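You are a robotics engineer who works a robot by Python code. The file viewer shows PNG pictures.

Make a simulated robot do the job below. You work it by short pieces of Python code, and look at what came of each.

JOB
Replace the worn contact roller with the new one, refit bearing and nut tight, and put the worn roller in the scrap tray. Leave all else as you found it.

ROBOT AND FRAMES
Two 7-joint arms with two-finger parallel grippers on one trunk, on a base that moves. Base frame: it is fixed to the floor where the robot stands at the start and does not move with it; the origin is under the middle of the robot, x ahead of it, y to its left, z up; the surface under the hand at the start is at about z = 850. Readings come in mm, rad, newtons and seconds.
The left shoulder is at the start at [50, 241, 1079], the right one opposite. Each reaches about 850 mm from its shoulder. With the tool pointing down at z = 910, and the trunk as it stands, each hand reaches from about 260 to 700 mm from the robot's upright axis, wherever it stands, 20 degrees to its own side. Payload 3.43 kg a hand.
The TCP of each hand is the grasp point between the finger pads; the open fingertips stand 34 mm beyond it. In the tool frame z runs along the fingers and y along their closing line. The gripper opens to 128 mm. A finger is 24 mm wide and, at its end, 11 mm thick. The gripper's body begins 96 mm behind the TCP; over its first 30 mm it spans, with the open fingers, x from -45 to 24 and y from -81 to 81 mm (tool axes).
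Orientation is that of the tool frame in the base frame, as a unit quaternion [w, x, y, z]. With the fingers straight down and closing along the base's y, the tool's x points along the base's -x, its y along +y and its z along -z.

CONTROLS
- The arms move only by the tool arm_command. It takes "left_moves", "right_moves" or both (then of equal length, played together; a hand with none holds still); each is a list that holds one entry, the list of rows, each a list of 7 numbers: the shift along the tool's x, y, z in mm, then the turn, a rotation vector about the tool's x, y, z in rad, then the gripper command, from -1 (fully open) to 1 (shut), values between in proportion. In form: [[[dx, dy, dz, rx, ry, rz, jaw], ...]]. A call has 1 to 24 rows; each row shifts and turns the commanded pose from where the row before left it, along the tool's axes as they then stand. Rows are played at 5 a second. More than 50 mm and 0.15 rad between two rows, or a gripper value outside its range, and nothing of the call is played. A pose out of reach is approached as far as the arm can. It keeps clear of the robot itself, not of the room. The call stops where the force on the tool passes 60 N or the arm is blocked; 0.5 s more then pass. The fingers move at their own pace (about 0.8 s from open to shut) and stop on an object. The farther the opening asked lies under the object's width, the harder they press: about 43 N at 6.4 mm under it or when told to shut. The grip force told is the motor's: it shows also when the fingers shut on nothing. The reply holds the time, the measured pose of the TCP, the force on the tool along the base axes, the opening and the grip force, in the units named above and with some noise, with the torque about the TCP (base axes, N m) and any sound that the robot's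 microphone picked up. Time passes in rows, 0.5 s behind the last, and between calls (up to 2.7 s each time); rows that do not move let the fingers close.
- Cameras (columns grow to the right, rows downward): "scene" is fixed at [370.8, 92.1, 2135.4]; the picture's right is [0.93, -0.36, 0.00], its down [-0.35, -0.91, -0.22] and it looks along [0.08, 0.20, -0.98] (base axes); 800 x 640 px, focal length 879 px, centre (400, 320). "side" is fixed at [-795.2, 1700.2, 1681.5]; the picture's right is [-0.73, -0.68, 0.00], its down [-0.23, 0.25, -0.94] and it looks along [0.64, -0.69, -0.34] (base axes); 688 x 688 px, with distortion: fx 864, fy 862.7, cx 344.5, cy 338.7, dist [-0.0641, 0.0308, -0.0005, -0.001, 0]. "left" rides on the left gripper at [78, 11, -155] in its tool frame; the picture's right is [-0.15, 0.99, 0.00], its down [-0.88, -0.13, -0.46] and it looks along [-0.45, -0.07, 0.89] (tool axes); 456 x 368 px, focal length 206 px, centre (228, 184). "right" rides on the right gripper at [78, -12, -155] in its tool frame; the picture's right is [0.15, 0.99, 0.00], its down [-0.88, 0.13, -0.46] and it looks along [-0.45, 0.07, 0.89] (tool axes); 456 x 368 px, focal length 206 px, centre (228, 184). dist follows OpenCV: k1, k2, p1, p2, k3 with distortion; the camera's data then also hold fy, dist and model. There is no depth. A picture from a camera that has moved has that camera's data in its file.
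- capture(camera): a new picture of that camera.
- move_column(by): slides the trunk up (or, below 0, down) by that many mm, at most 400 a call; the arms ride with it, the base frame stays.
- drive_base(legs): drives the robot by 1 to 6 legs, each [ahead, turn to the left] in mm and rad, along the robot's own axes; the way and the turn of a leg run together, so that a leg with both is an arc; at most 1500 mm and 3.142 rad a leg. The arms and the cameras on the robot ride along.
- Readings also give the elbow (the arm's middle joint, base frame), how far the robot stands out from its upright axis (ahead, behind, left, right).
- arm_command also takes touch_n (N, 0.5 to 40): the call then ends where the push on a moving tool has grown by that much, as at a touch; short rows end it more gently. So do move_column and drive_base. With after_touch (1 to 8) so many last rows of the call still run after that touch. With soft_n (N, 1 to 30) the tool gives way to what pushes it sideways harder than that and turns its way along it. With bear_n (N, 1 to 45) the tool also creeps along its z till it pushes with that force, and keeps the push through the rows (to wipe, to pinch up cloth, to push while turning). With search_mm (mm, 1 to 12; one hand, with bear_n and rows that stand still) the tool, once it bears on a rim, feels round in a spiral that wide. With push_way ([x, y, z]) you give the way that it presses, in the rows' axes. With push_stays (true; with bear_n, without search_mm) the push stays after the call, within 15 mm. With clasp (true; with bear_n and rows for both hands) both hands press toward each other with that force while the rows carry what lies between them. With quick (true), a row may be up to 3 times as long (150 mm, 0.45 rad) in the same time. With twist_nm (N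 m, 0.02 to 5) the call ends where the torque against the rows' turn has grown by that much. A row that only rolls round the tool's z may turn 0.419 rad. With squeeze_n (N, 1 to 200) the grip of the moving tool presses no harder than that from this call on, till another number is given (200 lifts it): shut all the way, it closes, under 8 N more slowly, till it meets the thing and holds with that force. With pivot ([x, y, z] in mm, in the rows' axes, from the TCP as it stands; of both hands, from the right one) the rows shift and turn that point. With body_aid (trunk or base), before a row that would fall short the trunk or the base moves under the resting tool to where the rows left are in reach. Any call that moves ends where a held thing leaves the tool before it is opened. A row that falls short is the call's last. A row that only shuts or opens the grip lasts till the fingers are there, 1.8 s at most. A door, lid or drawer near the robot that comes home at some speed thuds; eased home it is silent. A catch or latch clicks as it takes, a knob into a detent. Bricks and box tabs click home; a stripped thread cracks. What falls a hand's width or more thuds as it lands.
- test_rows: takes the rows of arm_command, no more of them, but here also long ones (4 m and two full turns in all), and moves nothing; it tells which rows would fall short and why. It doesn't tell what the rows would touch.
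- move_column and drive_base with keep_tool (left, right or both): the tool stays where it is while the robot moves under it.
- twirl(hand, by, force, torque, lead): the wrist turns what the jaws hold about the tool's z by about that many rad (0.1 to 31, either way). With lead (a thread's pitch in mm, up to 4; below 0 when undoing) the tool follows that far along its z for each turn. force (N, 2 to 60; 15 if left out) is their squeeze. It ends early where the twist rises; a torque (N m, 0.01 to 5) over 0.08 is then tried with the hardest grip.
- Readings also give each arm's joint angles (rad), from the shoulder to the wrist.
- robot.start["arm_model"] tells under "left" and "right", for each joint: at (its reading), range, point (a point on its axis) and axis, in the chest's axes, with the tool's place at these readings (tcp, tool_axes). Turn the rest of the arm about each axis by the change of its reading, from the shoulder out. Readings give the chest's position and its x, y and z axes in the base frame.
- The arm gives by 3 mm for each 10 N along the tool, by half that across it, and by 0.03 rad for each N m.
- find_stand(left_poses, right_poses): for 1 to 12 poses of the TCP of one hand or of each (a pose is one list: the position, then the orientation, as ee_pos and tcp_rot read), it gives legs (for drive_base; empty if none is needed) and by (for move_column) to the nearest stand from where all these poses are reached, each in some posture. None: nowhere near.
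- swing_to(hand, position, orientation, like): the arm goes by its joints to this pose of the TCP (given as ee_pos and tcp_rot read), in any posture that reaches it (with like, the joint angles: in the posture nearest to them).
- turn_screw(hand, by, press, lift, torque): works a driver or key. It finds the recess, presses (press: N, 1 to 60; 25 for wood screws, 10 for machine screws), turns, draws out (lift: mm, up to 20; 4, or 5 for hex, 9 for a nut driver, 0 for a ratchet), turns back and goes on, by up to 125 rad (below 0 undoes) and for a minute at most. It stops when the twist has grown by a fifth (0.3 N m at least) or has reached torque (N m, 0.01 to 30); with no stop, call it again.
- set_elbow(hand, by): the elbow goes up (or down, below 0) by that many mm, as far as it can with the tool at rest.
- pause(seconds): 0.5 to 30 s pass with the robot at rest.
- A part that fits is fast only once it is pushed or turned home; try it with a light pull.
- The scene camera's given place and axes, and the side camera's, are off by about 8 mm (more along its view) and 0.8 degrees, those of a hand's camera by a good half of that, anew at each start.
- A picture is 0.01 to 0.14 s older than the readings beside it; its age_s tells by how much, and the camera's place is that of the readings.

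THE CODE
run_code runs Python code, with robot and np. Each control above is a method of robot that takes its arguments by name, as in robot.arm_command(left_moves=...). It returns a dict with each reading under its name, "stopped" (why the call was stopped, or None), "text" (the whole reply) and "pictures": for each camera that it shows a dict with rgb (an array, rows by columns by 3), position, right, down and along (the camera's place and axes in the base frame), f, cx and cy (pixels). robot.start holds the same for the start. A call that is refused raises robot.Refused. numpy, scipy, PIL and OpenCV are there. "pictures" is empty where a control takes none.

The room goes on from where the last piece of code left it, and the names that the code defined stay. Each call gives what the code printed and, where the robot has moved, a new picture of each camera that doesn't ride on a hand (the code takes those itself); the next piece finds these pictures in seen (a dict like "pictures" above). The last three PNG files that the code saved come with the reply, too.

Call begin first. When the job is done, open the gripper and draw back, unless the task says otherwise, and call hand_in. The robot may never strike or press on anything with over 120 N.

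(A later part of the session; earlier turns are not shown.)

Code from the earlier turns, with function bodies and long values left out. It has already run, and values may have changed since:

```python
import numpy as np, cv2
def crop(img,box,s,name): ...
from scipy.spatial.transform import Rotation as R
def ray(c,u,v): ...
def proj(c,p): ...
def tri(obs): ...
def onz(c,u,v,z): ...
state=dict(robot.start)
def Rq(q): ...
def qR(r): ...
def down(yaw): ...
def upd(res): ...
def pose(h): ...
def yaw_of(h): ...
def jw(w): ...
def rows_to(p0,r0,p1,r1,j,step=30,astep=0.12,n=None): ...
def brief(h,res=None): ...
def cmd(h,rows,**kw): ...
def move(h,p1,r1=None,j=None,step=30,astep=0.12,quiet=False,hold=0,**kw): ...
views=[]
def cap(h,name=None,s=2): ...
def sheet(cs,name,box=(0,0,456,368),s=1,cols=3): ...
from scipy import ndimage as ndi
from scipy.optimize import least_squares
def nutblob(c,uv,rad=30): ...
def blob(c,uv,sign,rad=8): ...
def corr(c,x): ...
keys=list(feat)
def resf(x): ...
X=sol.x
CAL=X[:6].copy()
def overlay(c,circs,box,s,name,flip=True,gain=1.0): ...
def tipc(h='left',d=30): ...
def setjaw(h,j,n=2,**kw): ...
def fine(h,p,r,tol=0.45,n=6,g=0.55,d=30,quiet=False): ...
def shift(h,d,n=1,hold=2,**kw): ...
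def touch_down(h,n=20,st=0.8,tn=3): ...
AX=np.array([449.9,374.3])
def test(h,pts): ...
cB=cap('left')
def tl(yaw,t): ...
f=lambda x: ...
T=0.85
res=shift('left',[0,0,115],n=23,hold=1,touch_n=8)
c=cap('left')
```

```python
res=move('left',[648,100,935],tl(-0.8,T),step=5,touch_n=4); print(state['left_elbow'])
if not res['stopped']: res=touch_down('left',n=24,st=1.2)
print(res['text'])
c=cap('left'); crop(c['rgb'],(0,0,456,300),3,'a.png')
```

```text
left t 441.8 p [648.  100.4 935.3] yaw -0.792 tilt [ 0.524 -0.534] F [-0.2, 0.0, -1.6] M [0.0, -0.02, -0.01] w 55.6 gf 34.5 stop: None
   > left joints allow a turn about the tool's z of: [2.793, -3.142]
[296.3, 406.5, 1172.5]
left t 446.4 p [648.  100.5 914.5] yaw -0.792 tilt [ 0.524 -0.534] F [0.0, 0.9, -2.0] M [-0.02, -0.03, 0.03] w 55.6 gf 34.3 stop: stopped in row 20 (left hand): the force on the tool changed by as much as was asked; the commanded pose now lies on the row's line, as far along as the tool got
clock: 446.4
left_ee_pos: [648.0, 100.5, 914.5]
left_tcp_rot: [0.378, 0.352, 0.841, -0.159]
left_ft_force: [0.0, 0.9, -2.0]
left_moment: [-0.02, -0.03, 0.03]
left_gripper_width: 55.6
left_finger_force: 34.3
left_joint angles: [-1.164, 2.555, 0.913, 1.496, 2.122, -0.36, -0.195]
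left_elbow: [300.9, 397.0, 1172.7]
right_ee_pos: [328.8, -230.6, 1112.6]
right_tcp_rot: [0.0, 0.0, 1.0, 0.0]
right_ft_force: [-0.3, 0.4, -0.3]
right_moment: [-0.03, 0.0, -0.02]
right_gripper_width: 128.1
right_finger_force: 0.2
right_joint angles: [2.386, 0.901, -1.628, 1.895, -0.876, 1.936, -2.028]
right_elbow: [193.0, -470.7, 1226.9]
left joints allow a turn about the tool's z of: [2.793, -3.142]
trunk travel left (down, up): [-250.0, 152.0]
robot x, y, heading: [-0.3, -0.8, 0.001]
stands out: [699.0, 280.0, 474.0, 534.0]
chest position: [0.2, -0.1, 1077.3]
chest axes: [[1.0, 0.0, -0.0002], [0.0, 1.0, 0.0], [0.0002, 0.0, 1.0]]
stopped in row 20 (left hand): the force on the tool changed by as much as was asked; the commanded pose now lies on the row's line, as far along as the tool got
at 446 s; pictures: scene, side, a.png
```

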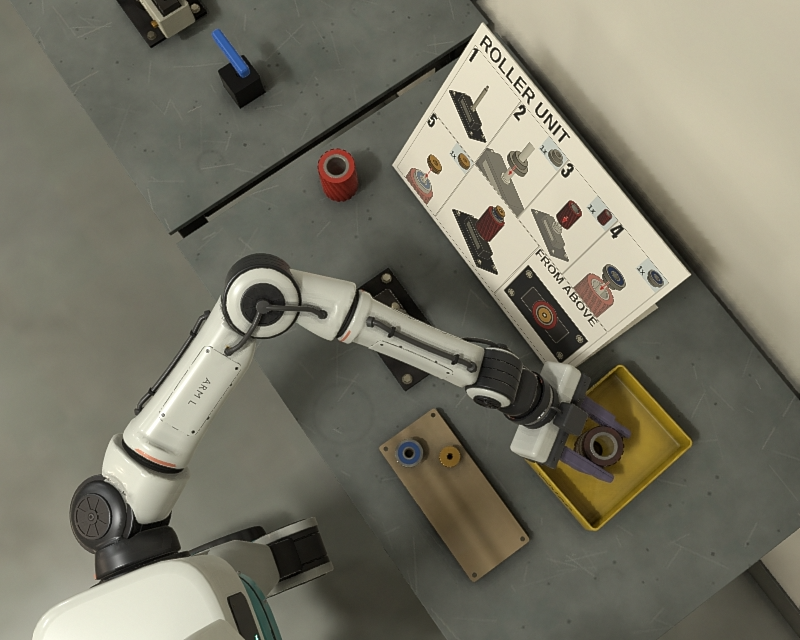

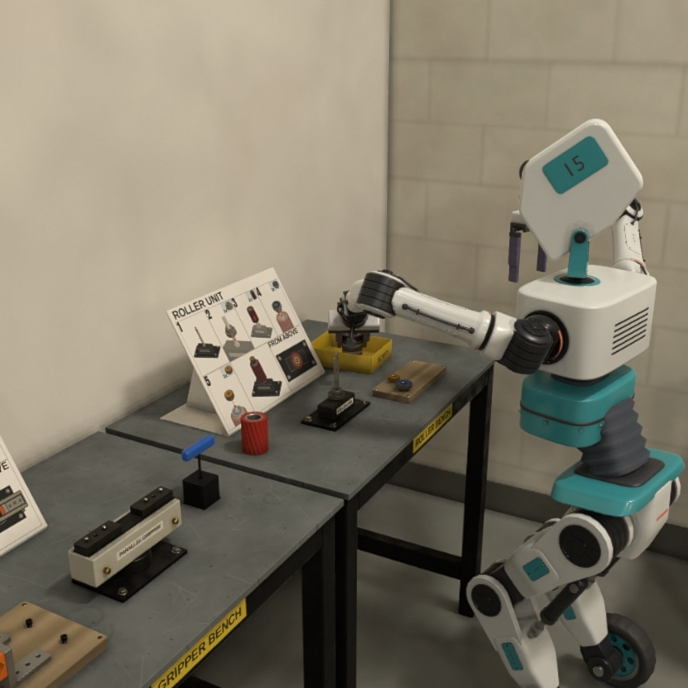

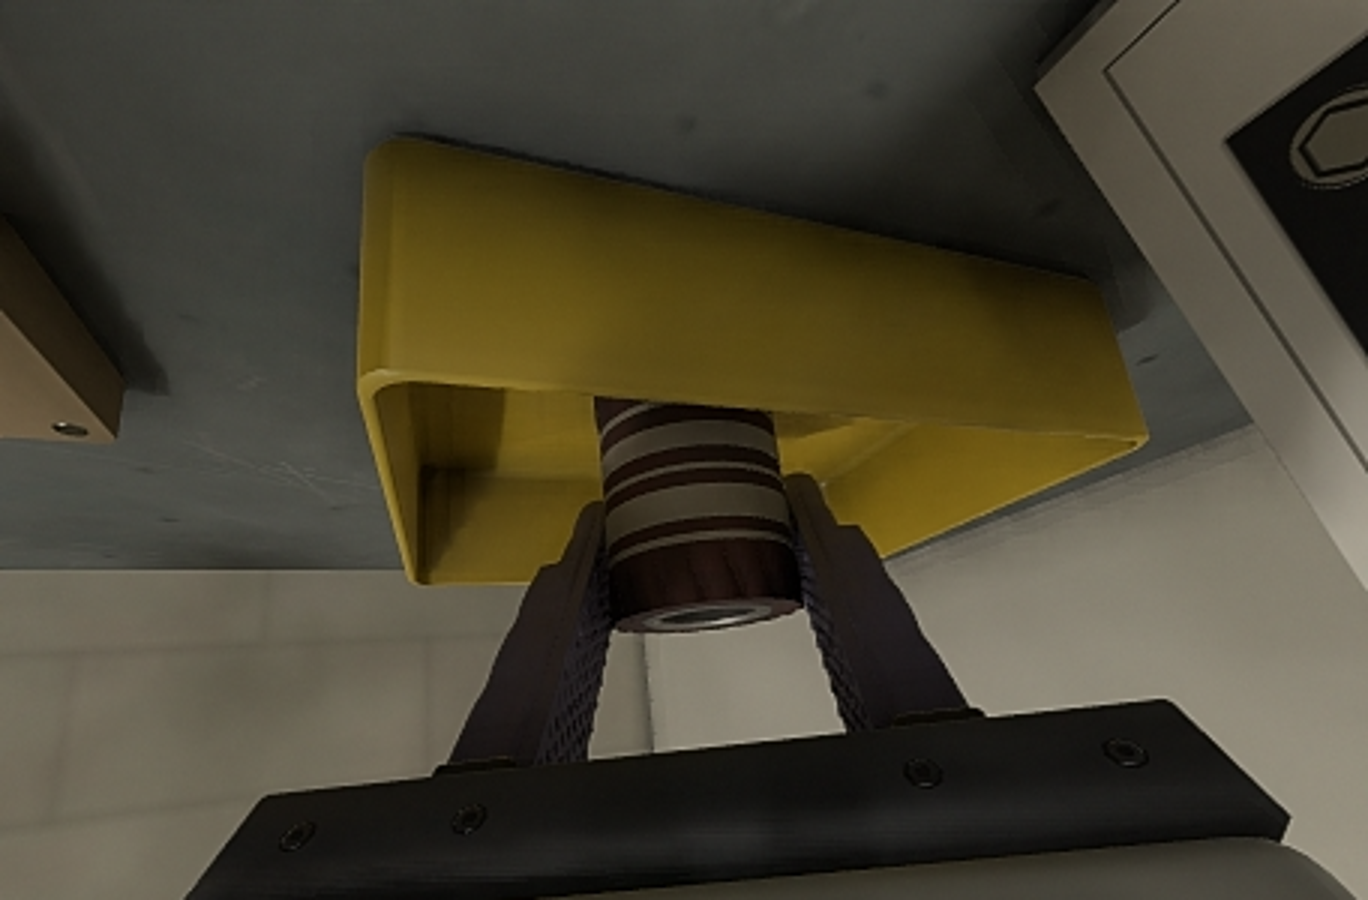

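```python
shift('left',[0,0,-0.6],hold=2); brief('left')
res=setjaw('left',jw(78),4); brief('left',res)
res=shift('left',[0,0,40],n=8,touch_n=5,hold=0); brief('left',res)
move('left',[625,125,1030],tl(-0.8,T),step=15)
c=cap('left'); crop(c['rgb'],(0,0,456,300),2,'a.png')
move('left',[500,270,1100],tl(-0.3,0.4),step=25)
move('left',[450,374,1085],down(0),step=25,hold=2)
c=cap('left'); crop(c['rgb'],(168,100,298,230),7,'b.png')
test('left',[([453,623,1030],down(0)),([453,623,920],down(0))])
```

```text
left t 447.0 p [648.2 100.5 914.3] yaw -0.792 tilt [ 0.524 -0.534] F [0.1, 0.3, -1.5] M [0.03, 0.06, 0.01] w 55.6 gf 34.8 stop: None
left t 448.4 p [647.7 101.3 913.7] yaw -0.792 tilt [ 0.524 -0.534] F [-0.3, -0.1, -0.8] M [-0.01, -0.01, 0.01] w 78.3 gf 0.1 stop: None
   > left joints allow a turn about the tool's z of: [2.793, -3.142]
left t 450.4 p [646.9  99.9 952. ] yaw -0.792 tilt [ 0.524 -0.534] F [0.0, 0.1, 0.1] M [0.02, 0.0, 0.01] w 78.3 gf 0.0 stop: None
   > left joints allow a turn about the tool's z of: [2.793, -3.142]
left t 452.1 p [ 625.8  125.4 1031.4] yaw -0.800 tilt [ 0.522 -0.54 ] F [-0.6, -0.6, -0.2] M [-0.02, -0.01, 0.0] w 78.3 gf 0.1 stop: None
   > left joints allow a turn about the tool's z of: [2.793, -3.491]
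left t 454.5 p [ 501.   271.7 1099.4] yaw -0.303 tilt [ 0.376 -0.121] F [-0.6, -0.6, -0.3] M [0.01, 0.03, -0.04] w 78.3 gf 0.1 stop: None
   > left joints allow a turn about the tool's z of: [3.316, -2.793]
left t 456.0 p [ 449.1  372.7 1086.2] yaw -0.000 tilt [0.002 0.006] F [0.0, 0.4, -0.7] M [0.0, 0.01, 0.01] w 78.3 gf 0.0 stop: None
   > left joints allow a turn about the tool's z of: [3.491, -2.793]
[453, 623, 920] every row is in reach
at 456 s; pictures: scene, side, a.png, b.png
```

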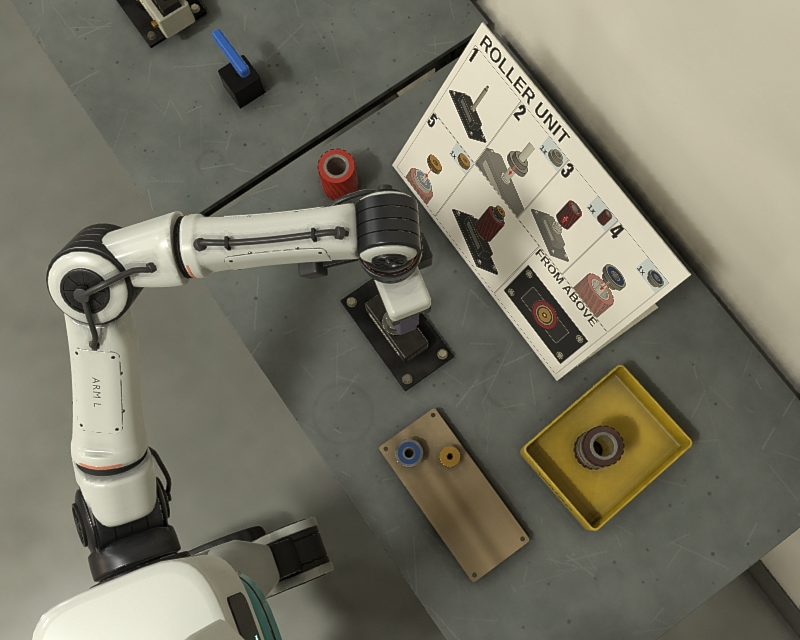

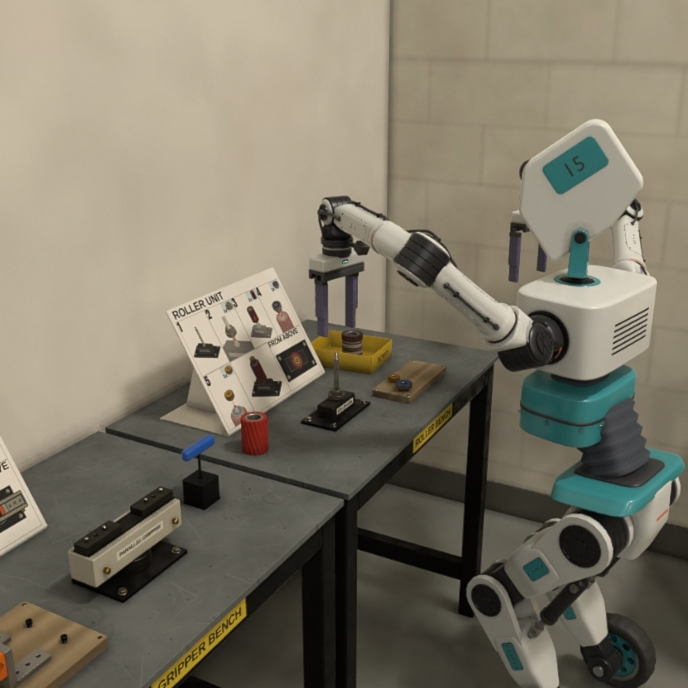

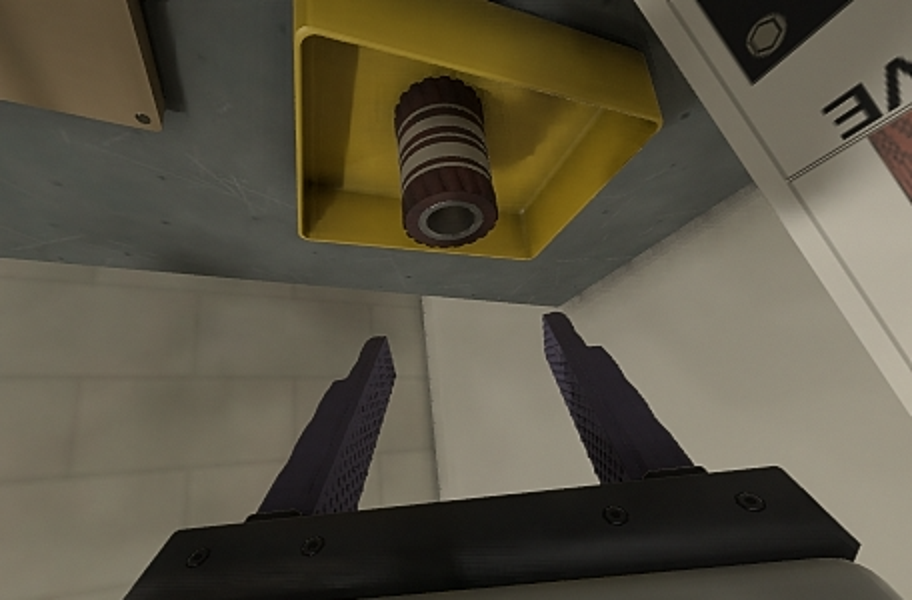

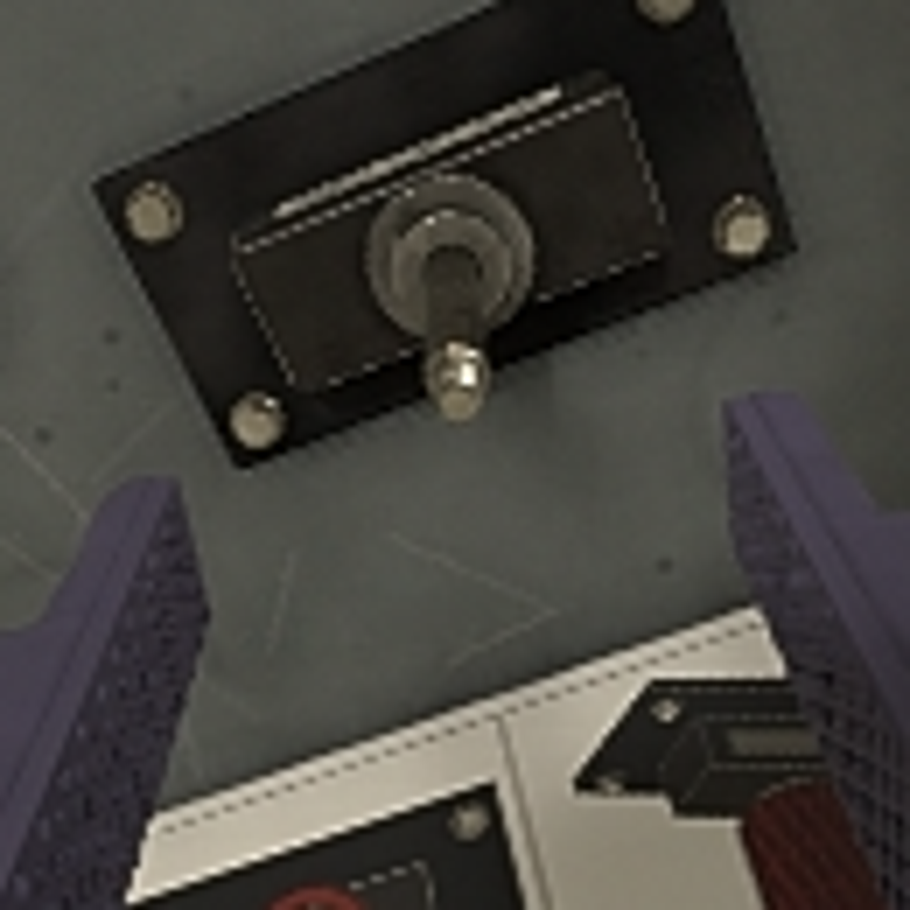

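```python
def toolcam(x=None):
    c=views[0]; p,r=c['tcp']; cc=corr(c,CAL if x is None else x); ri=r.inv()
    return dict(position=ri.apply(cc['position']-p),right=ri.apply(cc['right']),down=ri.apply(cc['down']),along=ri.apply(cc['along']),f=c['f'],cx=c['cx'],cy=c['cy'])
print(proj(toolcam(),[0,0,25.3]),proj(toolcam(),[0,0,27.2]), (168+459/7,120+395/7),(168+459/7,120+388/7))
def resf2(x):
    return np.concatenate([resf(x),[(x[-1]-1003.3)*3,(x[-3]-449.9)*3,(x[-2]-374.3)*3],[3*(proj(toolcam(x[:6]),[0,0,25.3])[0]-233.55)]])
sol=least_squares(resf2,X,loss='soft_l1',f_scale=0.4); X=sol.x; CAL=X[:6].copy(); print(CAL.round(4),X[6:].reshape(-1,3).round(1))
print(np.sqrt((resf(X)[:-6]**2).mean()))
TC=toolcam(); print(TC['position'],proj(TC,[0,0,25.3]),proj(TC,[0,0,27.2]))
move('left',[453,623,1040],down(0),j=jw(96),step=25)
move('left',[453,623,975],down(0),step=15,hold=2)
c=cap('left'); overlay(c,[(453,623,927,28),(453,623,927,14)],(168,100,298,230),7,'a.png',flip=False)
```

```text
[233.54211873 175.88223636] [233.52356234 175.10883101] (233.57142857142856, 176.42857142857144) (233.57142857142856, 175.42857142857144)
[-2.6537e+00 -4.7103e+00 -9.9360e+00  2.5000e-03 -1.0700e-02 -4.8000e-03] [[4.0000e+02 4.3670e+02 8.6540e+02]
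 [4.6360e+02 4.5290e+02 8.6210e+02]
 [4.9870e+02 3.1220e+02 8.6070e+02]
 [4.3580e+02 2.9680e+02 8.6250e+02]
 [3.6970e+02 2.1290e+02 8.7010e+02]
 [4.5130e+02 2.3270e+02 8.6920e+02]
 [5.0440e+02 2.3400e+01 8.6850e+02]
 [4.2260e+02 1.0000e+00 8.6740e+02]
 [4.4980e+02 3.7460e+02 1.0033e+03]]
0.4257478319758328
[  86.90101177    9.9404484  -162.83004155] [233.62102898 176.76169879] [233.60200925 175.97286494]
left t 458.7 p [ 450.8  622.4 1040.6] yaw 0.000 tilt [ 0.002 -0.002] F [-0.5, 0.4, 0.3] M [-0.02, -0.02, 0.0] w 96.3 gf 0.0 stop: None
   > left joints allow a turn about the tool's z of: [2.618, -3.491]
left t 460.1 p [452.9 621.9 973.3] yaw 0.002 tilt [-0.01   0.002] F [-0.6, -0.6, 0.6] M [-0.01, -0.01, 0.03] w 96.3 gf 0.0 stop: None
   > left joints allow a turn about the tool's z of: [2.618, -3.491]
at 460 s; pictures: scene, side, a.png
```

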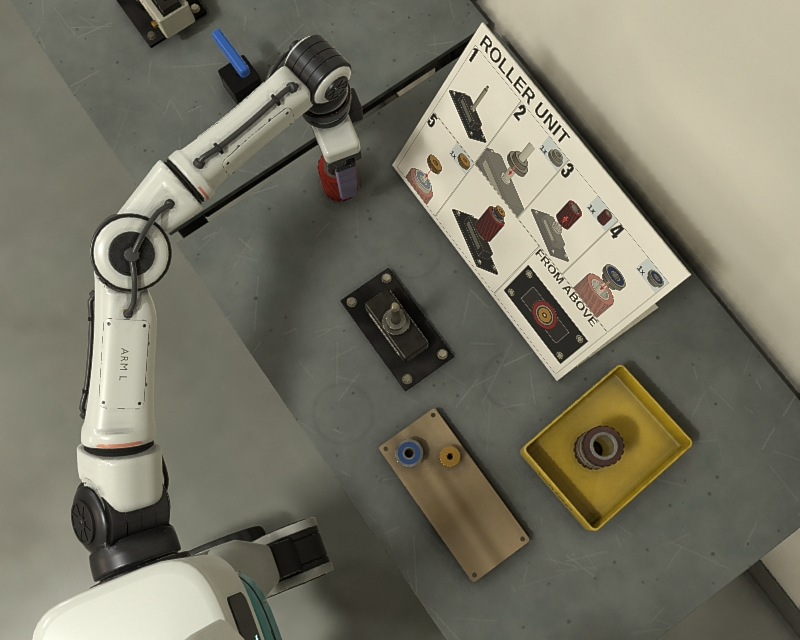

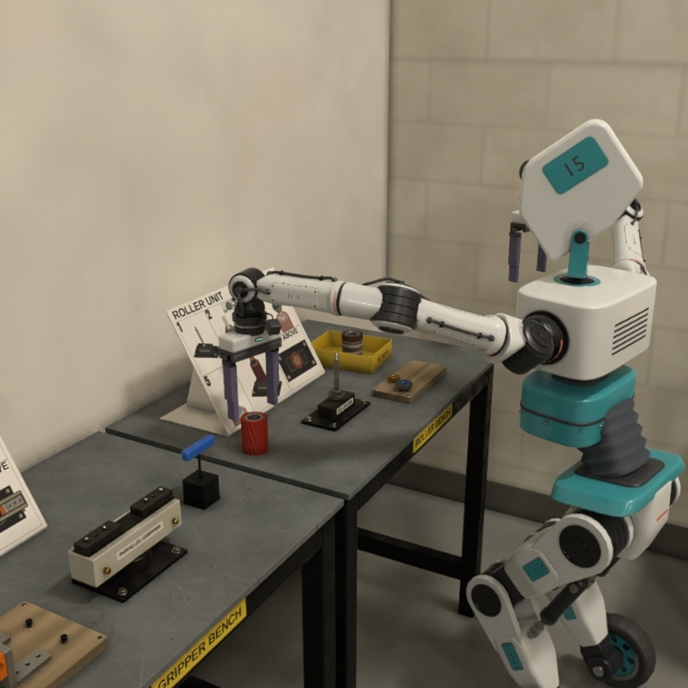

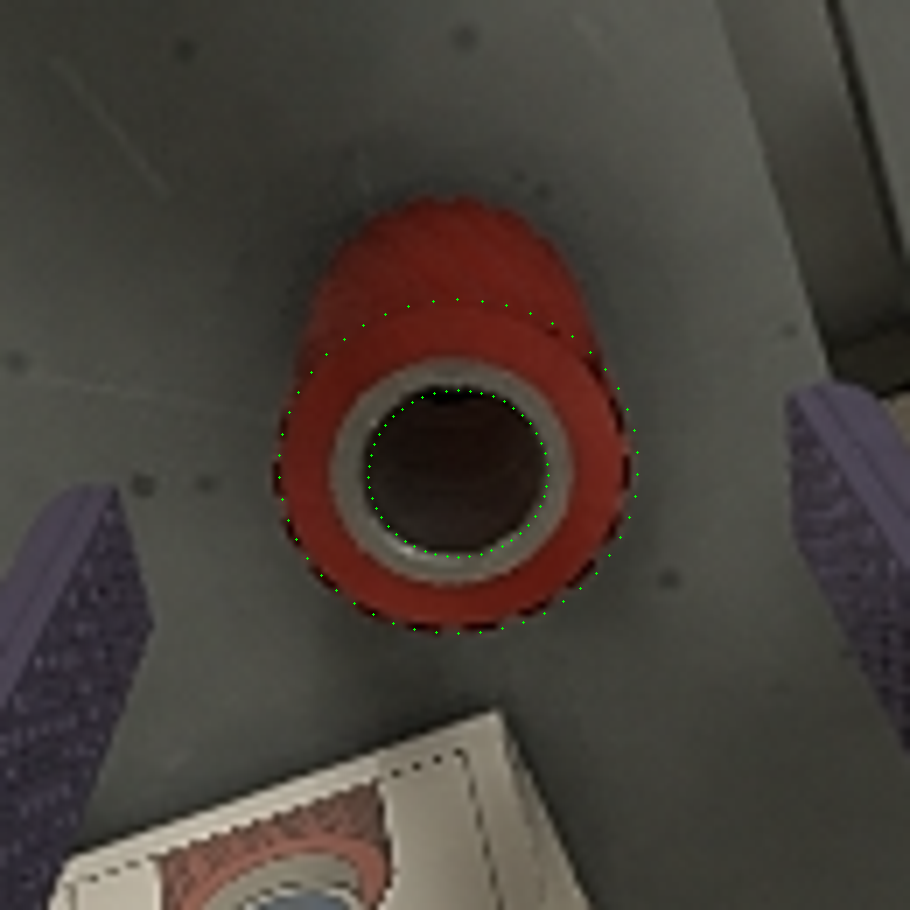

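```python
def ringfit(c,z,r_guess,ctr,cam=None):
    # outer edge of the grey core against the red rubber
    cc=cam or corr(c,CAL); im=c['rgb'].astype(np.float32); red=im[...,0]-im[...,1]
    ctr=np.array(ctr,float)
    for it in range(3):
        pts=[]
        for a in np.linspace(0,2*np.pi,60,endpoint=False):
            rs=np.linspace(r_guess-4,r_guess+4,33)
            uv=np.array([proj(cc,[ctr[0]+r*np.cos(a),ctr[1]+r*np.sin(a),z]) for r in rs])-0.5
            v=ndi.map_coordinates(red,[uv[:,1],uv[:,0]],order=1)
            lo,hi=v[:8].mean(),v[-6:].mean()
            if hi-lo<15: continue
            k=np.argmax(v>(lo+hi)/2)
            if k==0: continue
            r=np.interp((lo+hi)/2,v[k-1:k+1],rs[k-1:k+1]); pts.append(ctr+r*np.array([np.cos(a),np.sin(a)]))
        pts=np.array(pts); s=least_squares(lambda x:np.linalg.norm(pts-x[:2],axis=1)-x[2],[*ctr,r_guess],loss='soft_l1',f_scale=0.3); ctr=s.x[:2]
    return s.x.round(2),len(pts)
print(ringfit(c,927,19,[452.3,622.2]))
NR=ringfit(c,927,19,[452.3,622.2])[0][:2]
setjaw('left',jw(76),2)
move('left',[*NR,923],down(0),step=5,touch_n=4,hold=1)
fine('left',[*NR,923],down(0),d=0)
c=cap('left'); print(ringfit(c,927,19,NR), ringfit(c,-4,19,[0,0],TC))
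setjaw('left',1.0,5,squeeze_n=35); upd(robot.pause(seconds=0.6)); brief('left')
RG=pose('left')
c=cap('left'); print(ringfit(c,927,19,NR), ringfit(c,-4,19,[0,0],TC))
crop(c['rgb'],(168,110,298,240),7,'a.png')
```

```text
(array([452.9 , 621.98,  18.99]), 60)
left t 463.9 p [453.2 623.  924.6] yaw 0.002 tilt [-0.     0.002] F [-0.3, -0.1, 0.4] M [0.01, 0.03, 0.02] w 76.3 gf 0.0 stop: None
   > left joints allow a turn about the tool's z of: [2.618, -3.491]
left t 464.8 p [452.5 622.3 923.1] yaw -0.000 tilt [0.    0.002] F [-0.6, -0.5, -0.2] M [0.0, 0.0, -0.04] w 76.3 gf 0.1 stop: None
(array([452.4 , 622.74,  19.17]), 60) (array([ 7.50e-01, -1.00e-02,  1.91e+01]), 60)
left t 467.4 p [452.3 621.9 922.3] yaw 0.000 tilt [ 0.008 -0.002] F [-0.8, -0.4, -0.5] M [-0.05, -0.02, -0.01] w 55.1 gf 34.1 stop: None
(array([450.86, 621.79,  19.17]), 60) (array([-0.09,  0.11, 19.08]), 60)
at 467 s; pictures: scene, side, a.png
```

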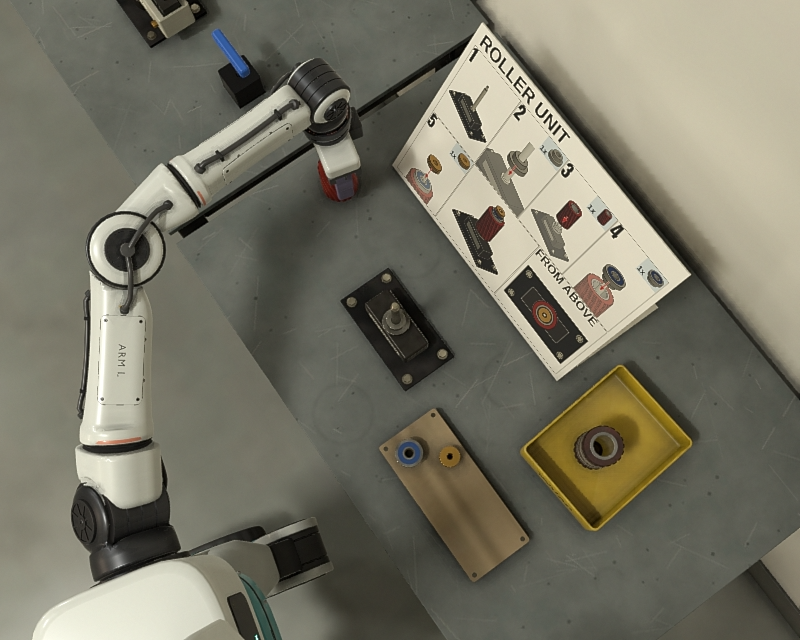

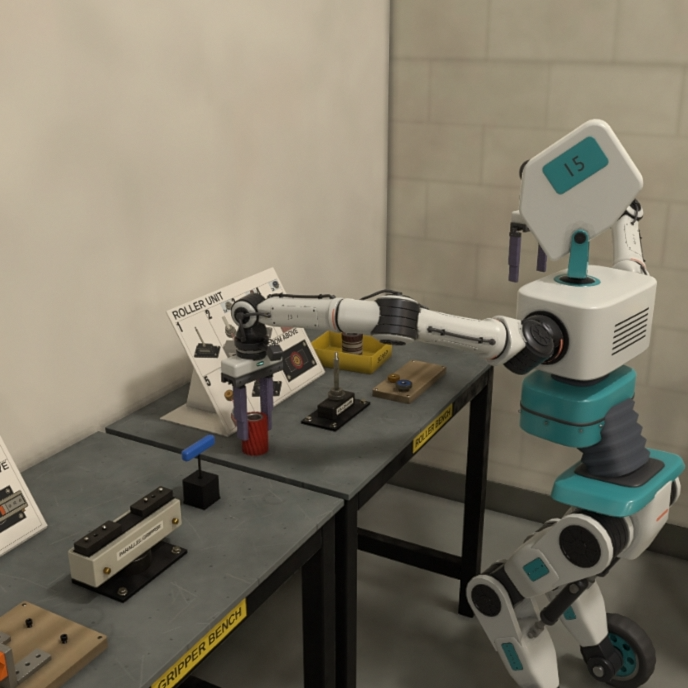

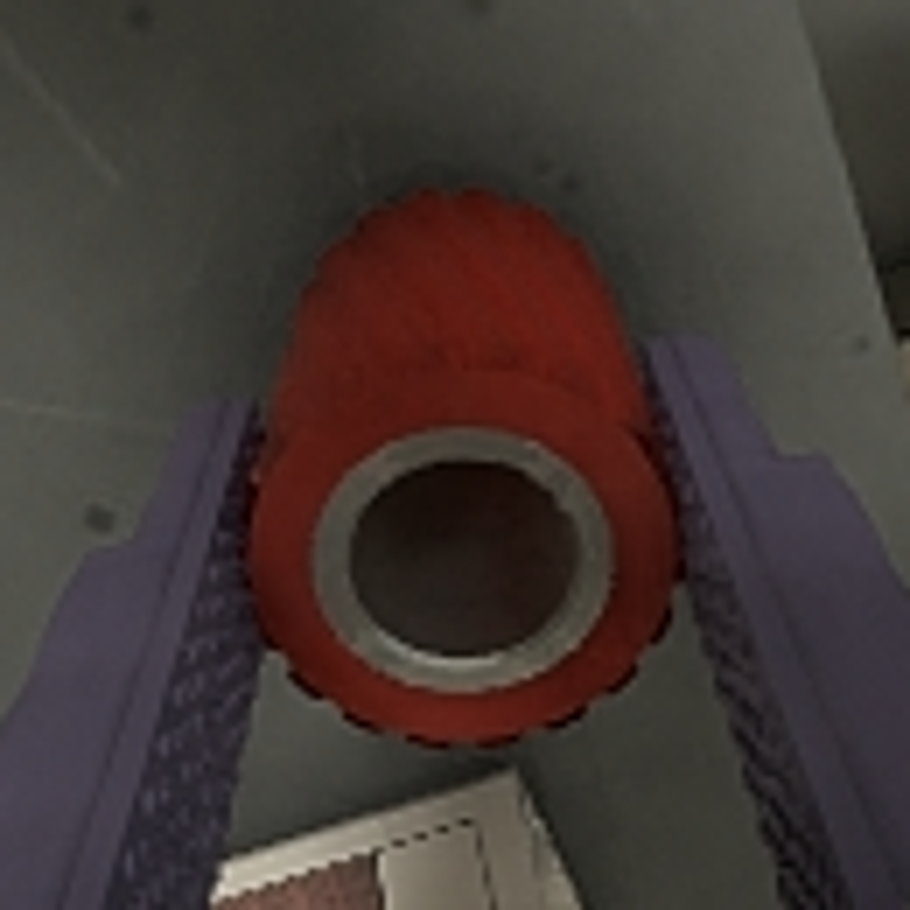

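```python
for c in views:
    p,r=c['tcp']; ri=r.inv(); print(ri.apply(c['position']-p).round(1),ri.apply(c['along']).round(3),end=' | ')
print()
res=shift('left',[0,0,30],n=6,hold=2); brief('left')
c=cap('left'); print(ringfit(c,-4.5,19,[0,0],TC))
move('left',[452,622,1095],down(0),step=20)
move('left',[*AX,1095],down(0),step=20,hold=2)
fine('left',[*AX,1092],down(0),d=70,n=3)
c=cap('left'); print(ringfit(c,-4.5,19,[0,0],TC))
crop(c['rgb'],(168,100,298,240),7,'a.png')
```

```text
[  77.9   11.3 -156.1] [-0.45  -0.069  0.89 ] | [  76.    11.4 -156.8] [-0.452 -0.066  0.889] | [  75.5    9.3 -156.3] [-0.45  -0.066  0.891] | [  76.5   13.1 -157.1] [-0.447 -0.067  0.892] | [  77.9   12.4 -157.2] [-0.452 -0.068  0.89 ] | [  77.5   11.2 -155.2] [-0.449 -0.067  0.891] | [  76.3   12.3 -156.3] [-0.452 -0.066  0.89 ] | [  77.1   11.8 -154.6] [-0.453 -0.068  0.889] | [  76.2   11.7 -155.7] [-0.452 -0.068  0.89 ] | [  77.6   14.5 -156.7] [-0.45  -0.069  0.89 ] | [  76.8   11.6 -156.5] [-0.451 -0.066  0.89 ] | [  77.5   12.4 -157.8] [-0.45  -0.068  0.89 ] | [  78.9   11.2 -156. ] [-0.451 -0.066  0.89 ] | [  77.6   13.  -155.9] [-0.45  -0.068  0.891] | [  76.8   11.6 -155.9] [-0.453 -0.067  0.889] | [  76.3   11.7 -155.6] [-0.45  -0.069  0.891] | [  78.3   13.1 -156.8] [-0.452 -0.066  0.889] | [  77.5    9.5 -155.5] [-0.451 -0.066  0.89 ] | [  77.3   11.4 -154.8] [-0.453 -0.065  0.889] | [  76.6   11.9 -156. ] [-0.452 -0.066  0.89 ] | [  78.    11.6 -157.3] [-0.45  -0.067  0.89 ] | [  77.9   11.2 -156.2] [-0.452 -0.066  0.89 ] | [  79.2   13.1 -157.3] [-0.451 -0.066  0.89 ] | [  78.7   11.2 -156.7] [-0.45  -0.063  0.891] | [  77.5   11.9 -156.9] [-0.449 -0.066  0.891] | [  78.    12.8 -157.6] [-0.451 -0.068  0.89 ] | [  76.7   13.  -155.9] [-0.452 -0.069  0.889] | [  77.    13.  -156.7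] [-0.452 -0.068  0.889] | [  77.6   11.4 -155.6] [-0.452 -0.069  0.89 ] | [  78.5   13.5 -155.7] [-0.449 -0.067  0.891] | [  76.8   14.3 -156. ] [-0.452 -0.067  0.89 ] | [  75.6   11.7 -155.8] [-0.449 -0.068  0.891] | [  76.8    9.7 -156.6] [-0.451 -0.067  0.89 ] | [  77.2   11.2 -155.9] [-0.451 -0.066  0.89 ] | [  78.3   11.9 -155.6] [-0.451 -0.066  0.89 ] | [  77.6   11.3 -157.2] [-0.449 -0.063  0.891] | [  77.1   12.  -155.4] [-0.451 -0.067  0.89 ] | [  77.7   11.9 -156.7] [-0.45  -0.068  0.891] | [  78.4   12.8 -156.2] [-0.453 -0.067  0.889] | [  76.8   11.3 -155.4] [-0.453 -0.065  0.889] | [  77.8   11.5 -156.5] [-0.452 -0.068  0.89 ] | [  79.5   10.7 -157.2] [-0.45  -0.067  0.891] | 
left t 469.1 p [452.  621.6 953. ] yaw 0.000 tilt [ 0.008 -0.004] F [0.5, -0.3, -1.6] M [0.04, -0.04, 0.03] w 55.1 gf 33.9 stop: None
(array([ 0.18,  0.13, 19.04]), 60)
left t 471.2 p [ 453.8  622.4 1094.5] yaw -0.000 tilt [-0.002  0.   ] F [0.6, 0.2, -1.9] M [0.01, -0.01, 0.01] w 55.1 gf 33.6 stop: None
   > left joints allow a turn about the tool's z of: [2.269, -3.665]
left t 474.3 p [ 447.6  373.  1092.8] yaw -0.000 tilt [-0.002  0.   ] F [-0.3, 0.7, -1.8] M [-0.01, 0.01, -0.02] w 55.1 gf 34.3 stop: None
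   > left joints allow a turn about the tool's z of: [3.491, -2.793]
left t 475.6 p [ 450.1  375.3 1092.7] yaw -0.000 tilt [-0.002  0.   ] F [0.2, 0.2, -2.6] M [-0.01, 0.03, 0.0] w 55.1 gf 33.1 stop: None
(array([ 0.2 ,  0.11, 18.99]), 60)
at 476 s; pictures: scene, side, a.png
```

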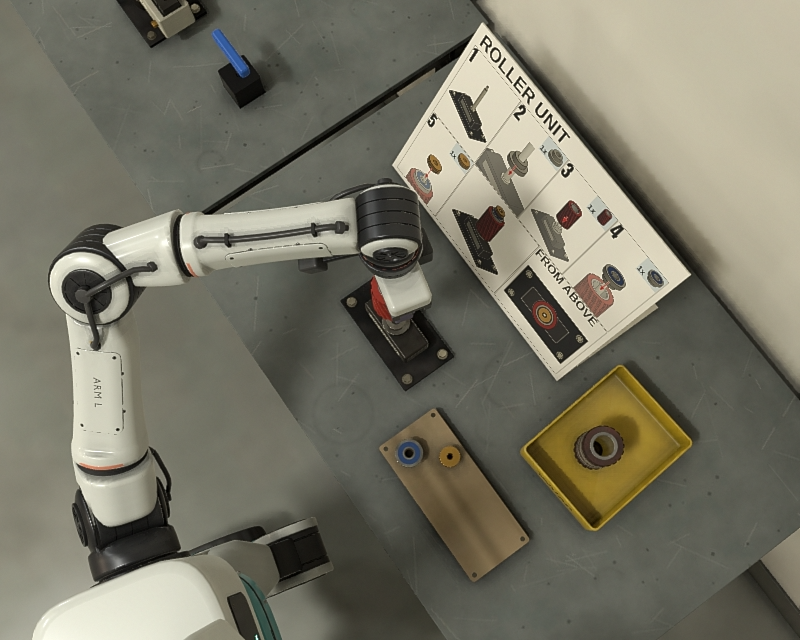

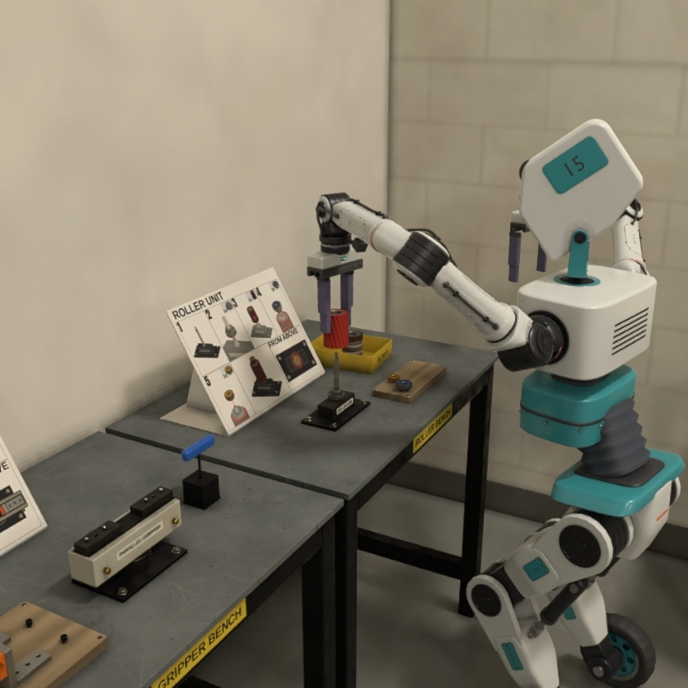

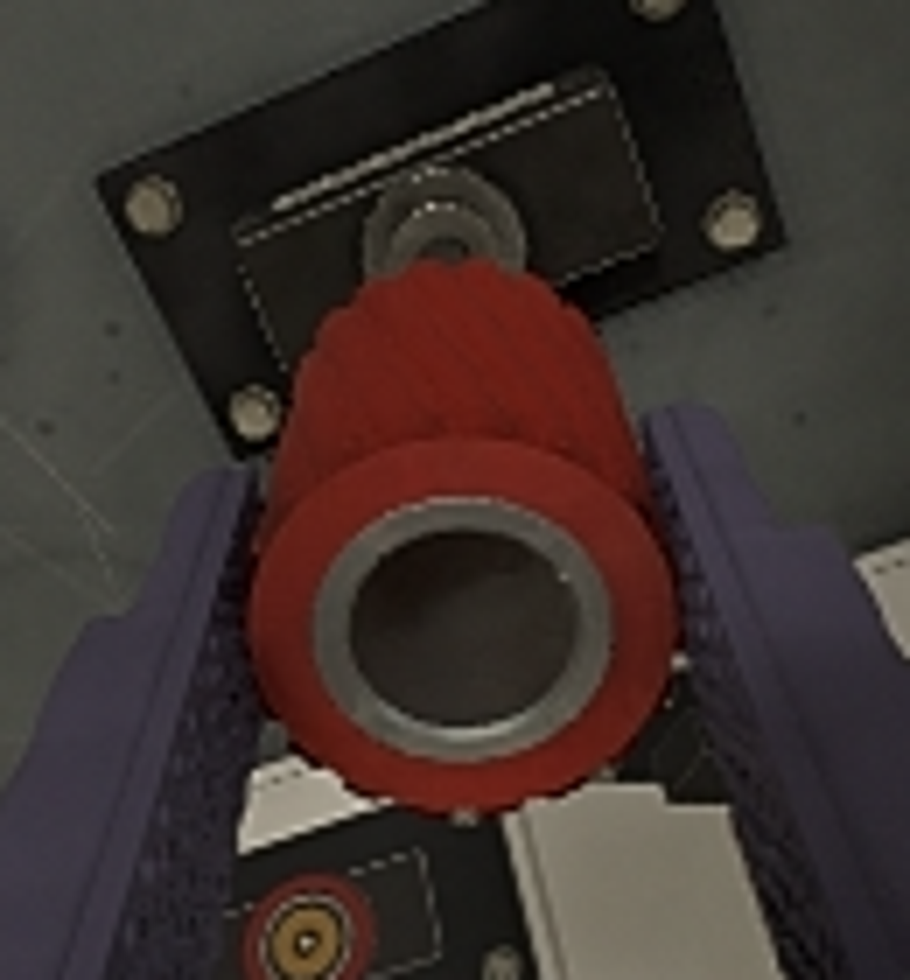

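```python
def meancam():
    Ps=[];Rs=[]
    for c in views:
        if c['hand']!='left': continue
        p,r=c['tcp']; ri=r.inv(); Ps.append(ri.apply(c['position']-p)); Rs.append(ri*R.from_matrix(np.array([c['right'],c['down'],c['along']]).T))
    M=R.concatenate(Rs).mean().as_matrix()
    return dict(position=np.mean(Ps,0),right=M[:,0],down=M[:,1],along=M[:,2],f=views[0]['f'],cx=228.,cy=184.)
TC0=meancam(); print(TC0['position'])
def toolcam(x=None): return corr(TC0,CAL if x is None else x)
sol=least_squares(resf2,X,loss='soft_l1',f_scale=0.4); X=sol.x; CAL=X[:6].copy(); TC=toolcam(); print(CAL.round(4),proj(TC,[0,0,25.3]),X[-3:])
BP={k:X[6+3*j:9+3*j] for j,k in enumerate(keys)}
def camtool(c):
    # tool pose implied by the picture's camera data
    Mc=np.array([c['right'],c['down'],c['along']]).T; Mt=np.array([TC0['right'],TC0['down'],TC0['along']]).T
    r=R.from_matrix(Mc@Mt.T); return c['position']-r.apply(TC0['position']),r
def vis(c):
    cc=corr(c,CAL); o=[]
    for k in ['b1','b2','b3','b4']:
        uv=proj(cc,BP[k]); q=blob(c,uv,1,10)
        if q is not None: o.append((k,q))
    def f(t):
        d=dict(cc); d['position']=cc['position']+[t[0],t[1],0]
        return np.concatenate([proj(d,BP[k])-q for k,q in o])
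    t=least_squares(f,[0,0]).x if o else np.zeros(2)
    p,r=camtool(c); print('reading',c['tcp'][0],'camera says',p.round(1),r.as_matrix()[:2,2].round(3),'bolts',[k for k,q in o],'add',t.round(2))
    return p+[t[0],t[1],0],r
for c in views[9:15]+[cB]+views[-1:]: vis(c)
res=shift('left',[0,0,-100],n=20,hold=2,touch_n=4); brief('left')
c=cap('left'); vis(c); print(ringfit(c,-4.5,19,[0,0],TC))
crop(c['rgb'],(168,100,298,240),7,'a.png')
```

```text
[  77.38343851   11.87381503 -156.23825312]
[-4.5122e+00 -4.7532e+00 -1.0056e+01  2.1000e-03 -6.1000e-03 -2.9000e-03] [233.35711271 176.18987766] [ 449.83955628  374.34906412 1003.31717385]
reading [ 449.8  375.1 1028.6] camera says [ 449.5  377.3 1029.1] [-0.    -0.002] bolts ['b1', 'b2', 'b4'] add [-0.62 -0.83]
reading [ 449.5  374.1 1028.4] camera says [ 450.1  374.  1028.7] [ 0.002 -0.009] bolts ['b1', 'b2', 'b3', 'b4'] add [-1.21  0.6 ]
reading [ 449.7  373.2 1027.9] camera says [ 449.4  373.  1029.5] [ 0.007 -0.006] bolts ['b3', 'b4'] add [0.41 0.81]
reading [ 450.2  374.3 1029.3] camera says [ 449.7  375.7 1029.1] [-0.     0.001] bolts ['b1', 'b2', 'b3'] add [-0.81 -1.13]
reading [ 448.6  373.8 1029.8] camera says [ 448.2  374.6 1029.4] [ 0.003 -0.001] bolts ['b1', 'b2', 'b3', 'b4'] add [ 0.13 -0.29]
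reading [ 449.9  374.8 1028.4] camera says [ 450.4  375.6 1028.2] [-0.004  0.005] bolts ['b1', 'b3', 'b4'] add [-0.75 -0.4 ]
reading [ 449.3  374.5 1015.4] camera says [ 450.2  375.3 1015.2] [-0.003 -0.004] bolts ['b1', 'b2', 'b4'] add [-0.97 -0.91]
reading [ 450.1  375.3 1092.7] camera says [ 449.7  375.4 1091.9] [-0.002  0.   ] bolts ['b2', 'b4'] add [-0.19  0.36]
left t 480.1 p [449.8 375.6 991.3] yaw -0.000 tilt [-0.002  0.   ] F [0.2, 0.4, -2.7] M [-0.04, 0.0, -0.01] w 55.1 gf 33.5 stop: None
reading [449.8 375.6 991.3] camera says [448.4 377.2 991.6] [-0.002  0.001] bolts ['b1', 'b2', 'b4'] add [ 1.66 -0.8 ]
(array([-0.43,  0.08, 19.02]), 60)
at 480 s; pictures: scene, side, a.png
```

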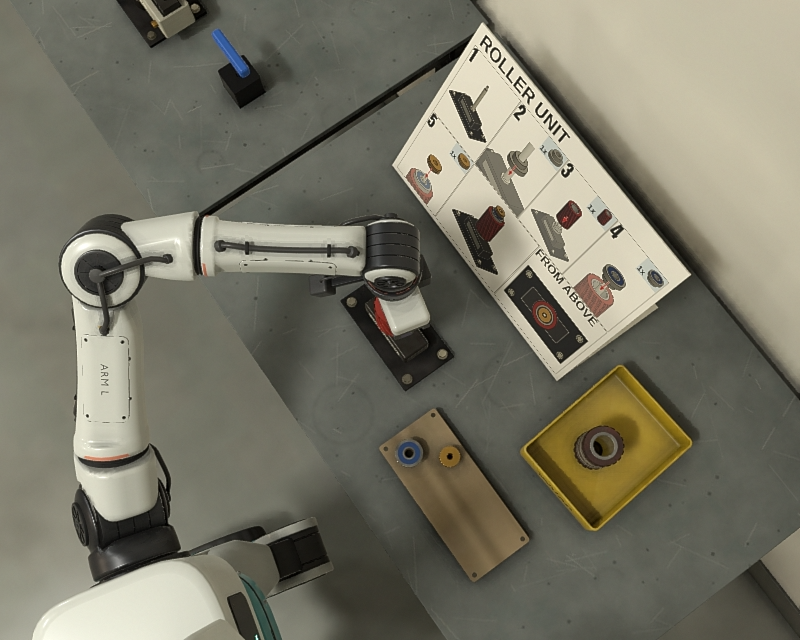

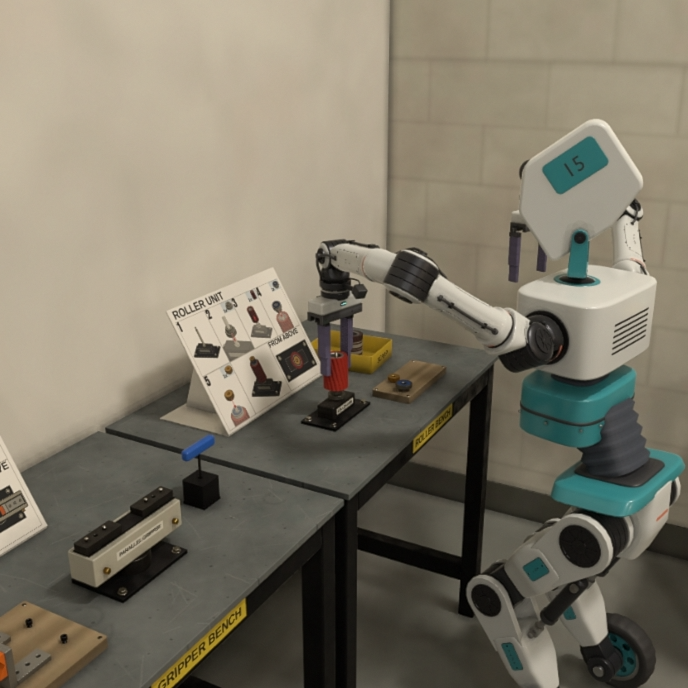

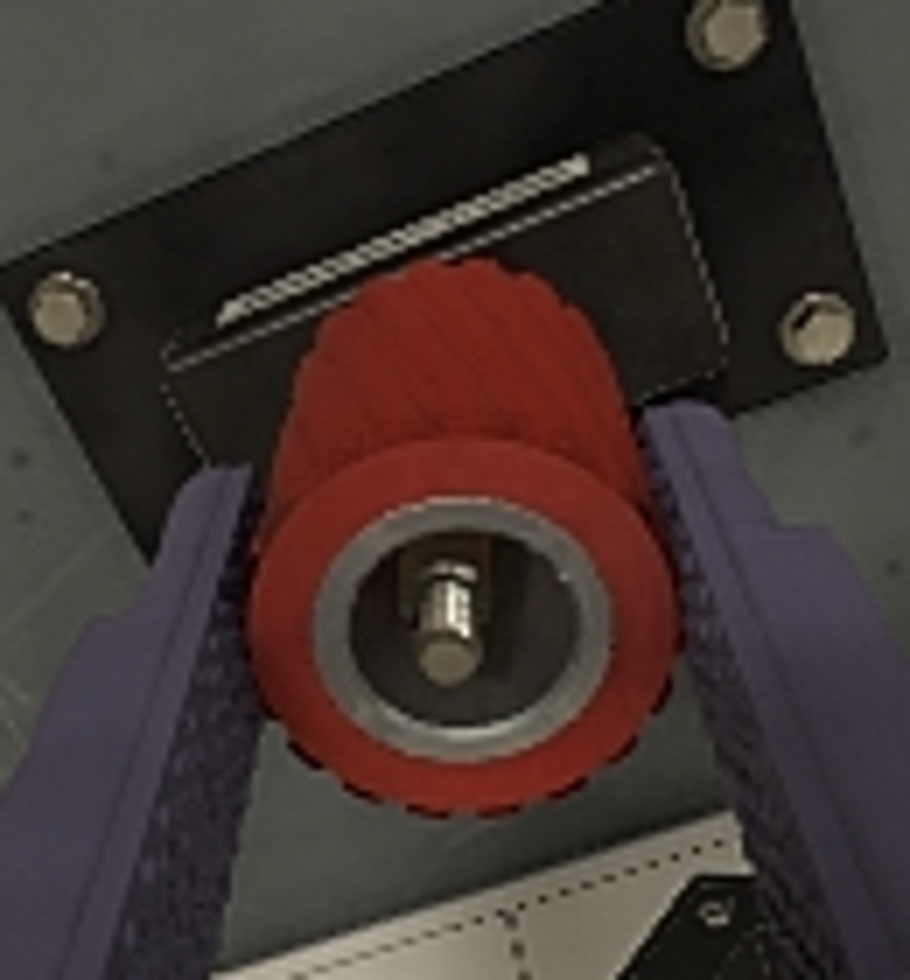

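```python
print('tip in tool',onz(TC,168+447/7,100+659/7,-10.7))
shift('left',[-0.6,-2.1,0],hold=2); brief('left')
c=cap('left'); vis(c); crop(c['rgb'],(168,100,298,240),7,'a.png')
touch_down('left',n=24,st=0.9,tn=4)
c=cap('left'); vis(c); crop(c['rgb'],(168,100,298,240),7,'b.png')
```

```text
tip in tool [  0.1  -1.9 -10.7]
left t 480.8 p [449.7 375.1 991.8] yaw -0.000 tilt [-0.002  0.   ] F [0.3, 0.5, -1.7] M [0.01, 0.0, -0.03] w 55.1 gf 33.7 stop: None
reading [449.7 375.1 991.8] camera says [449.1 374.2 992.4] [-0.002  0.   ] bolts ['b1', 'b2', 'b4'] add [-0.12  0.18]
left t 483.6 p [449.5 372.4 985. ] yaw -0.000 tilt [-0.002  0.   ] F [-0.5, -1.0, -1.7] M [0.01, -0.02, 0.03] w 55.1 gf 33.0 stop: stopped in row 12 (left hand): the force on the tool changed by as much as was asked; the commanded pose now lies on the row's line, as far along as the tool got
reading [449.5 372.4 985. ] camera says [448.5 373.2 985.6] [-0.001  0.   ] bolts ['b1', 'b2', 'b4'] add [0.96 0.21]
at 484 s; pictures: scene, side, a.png, b.png
```

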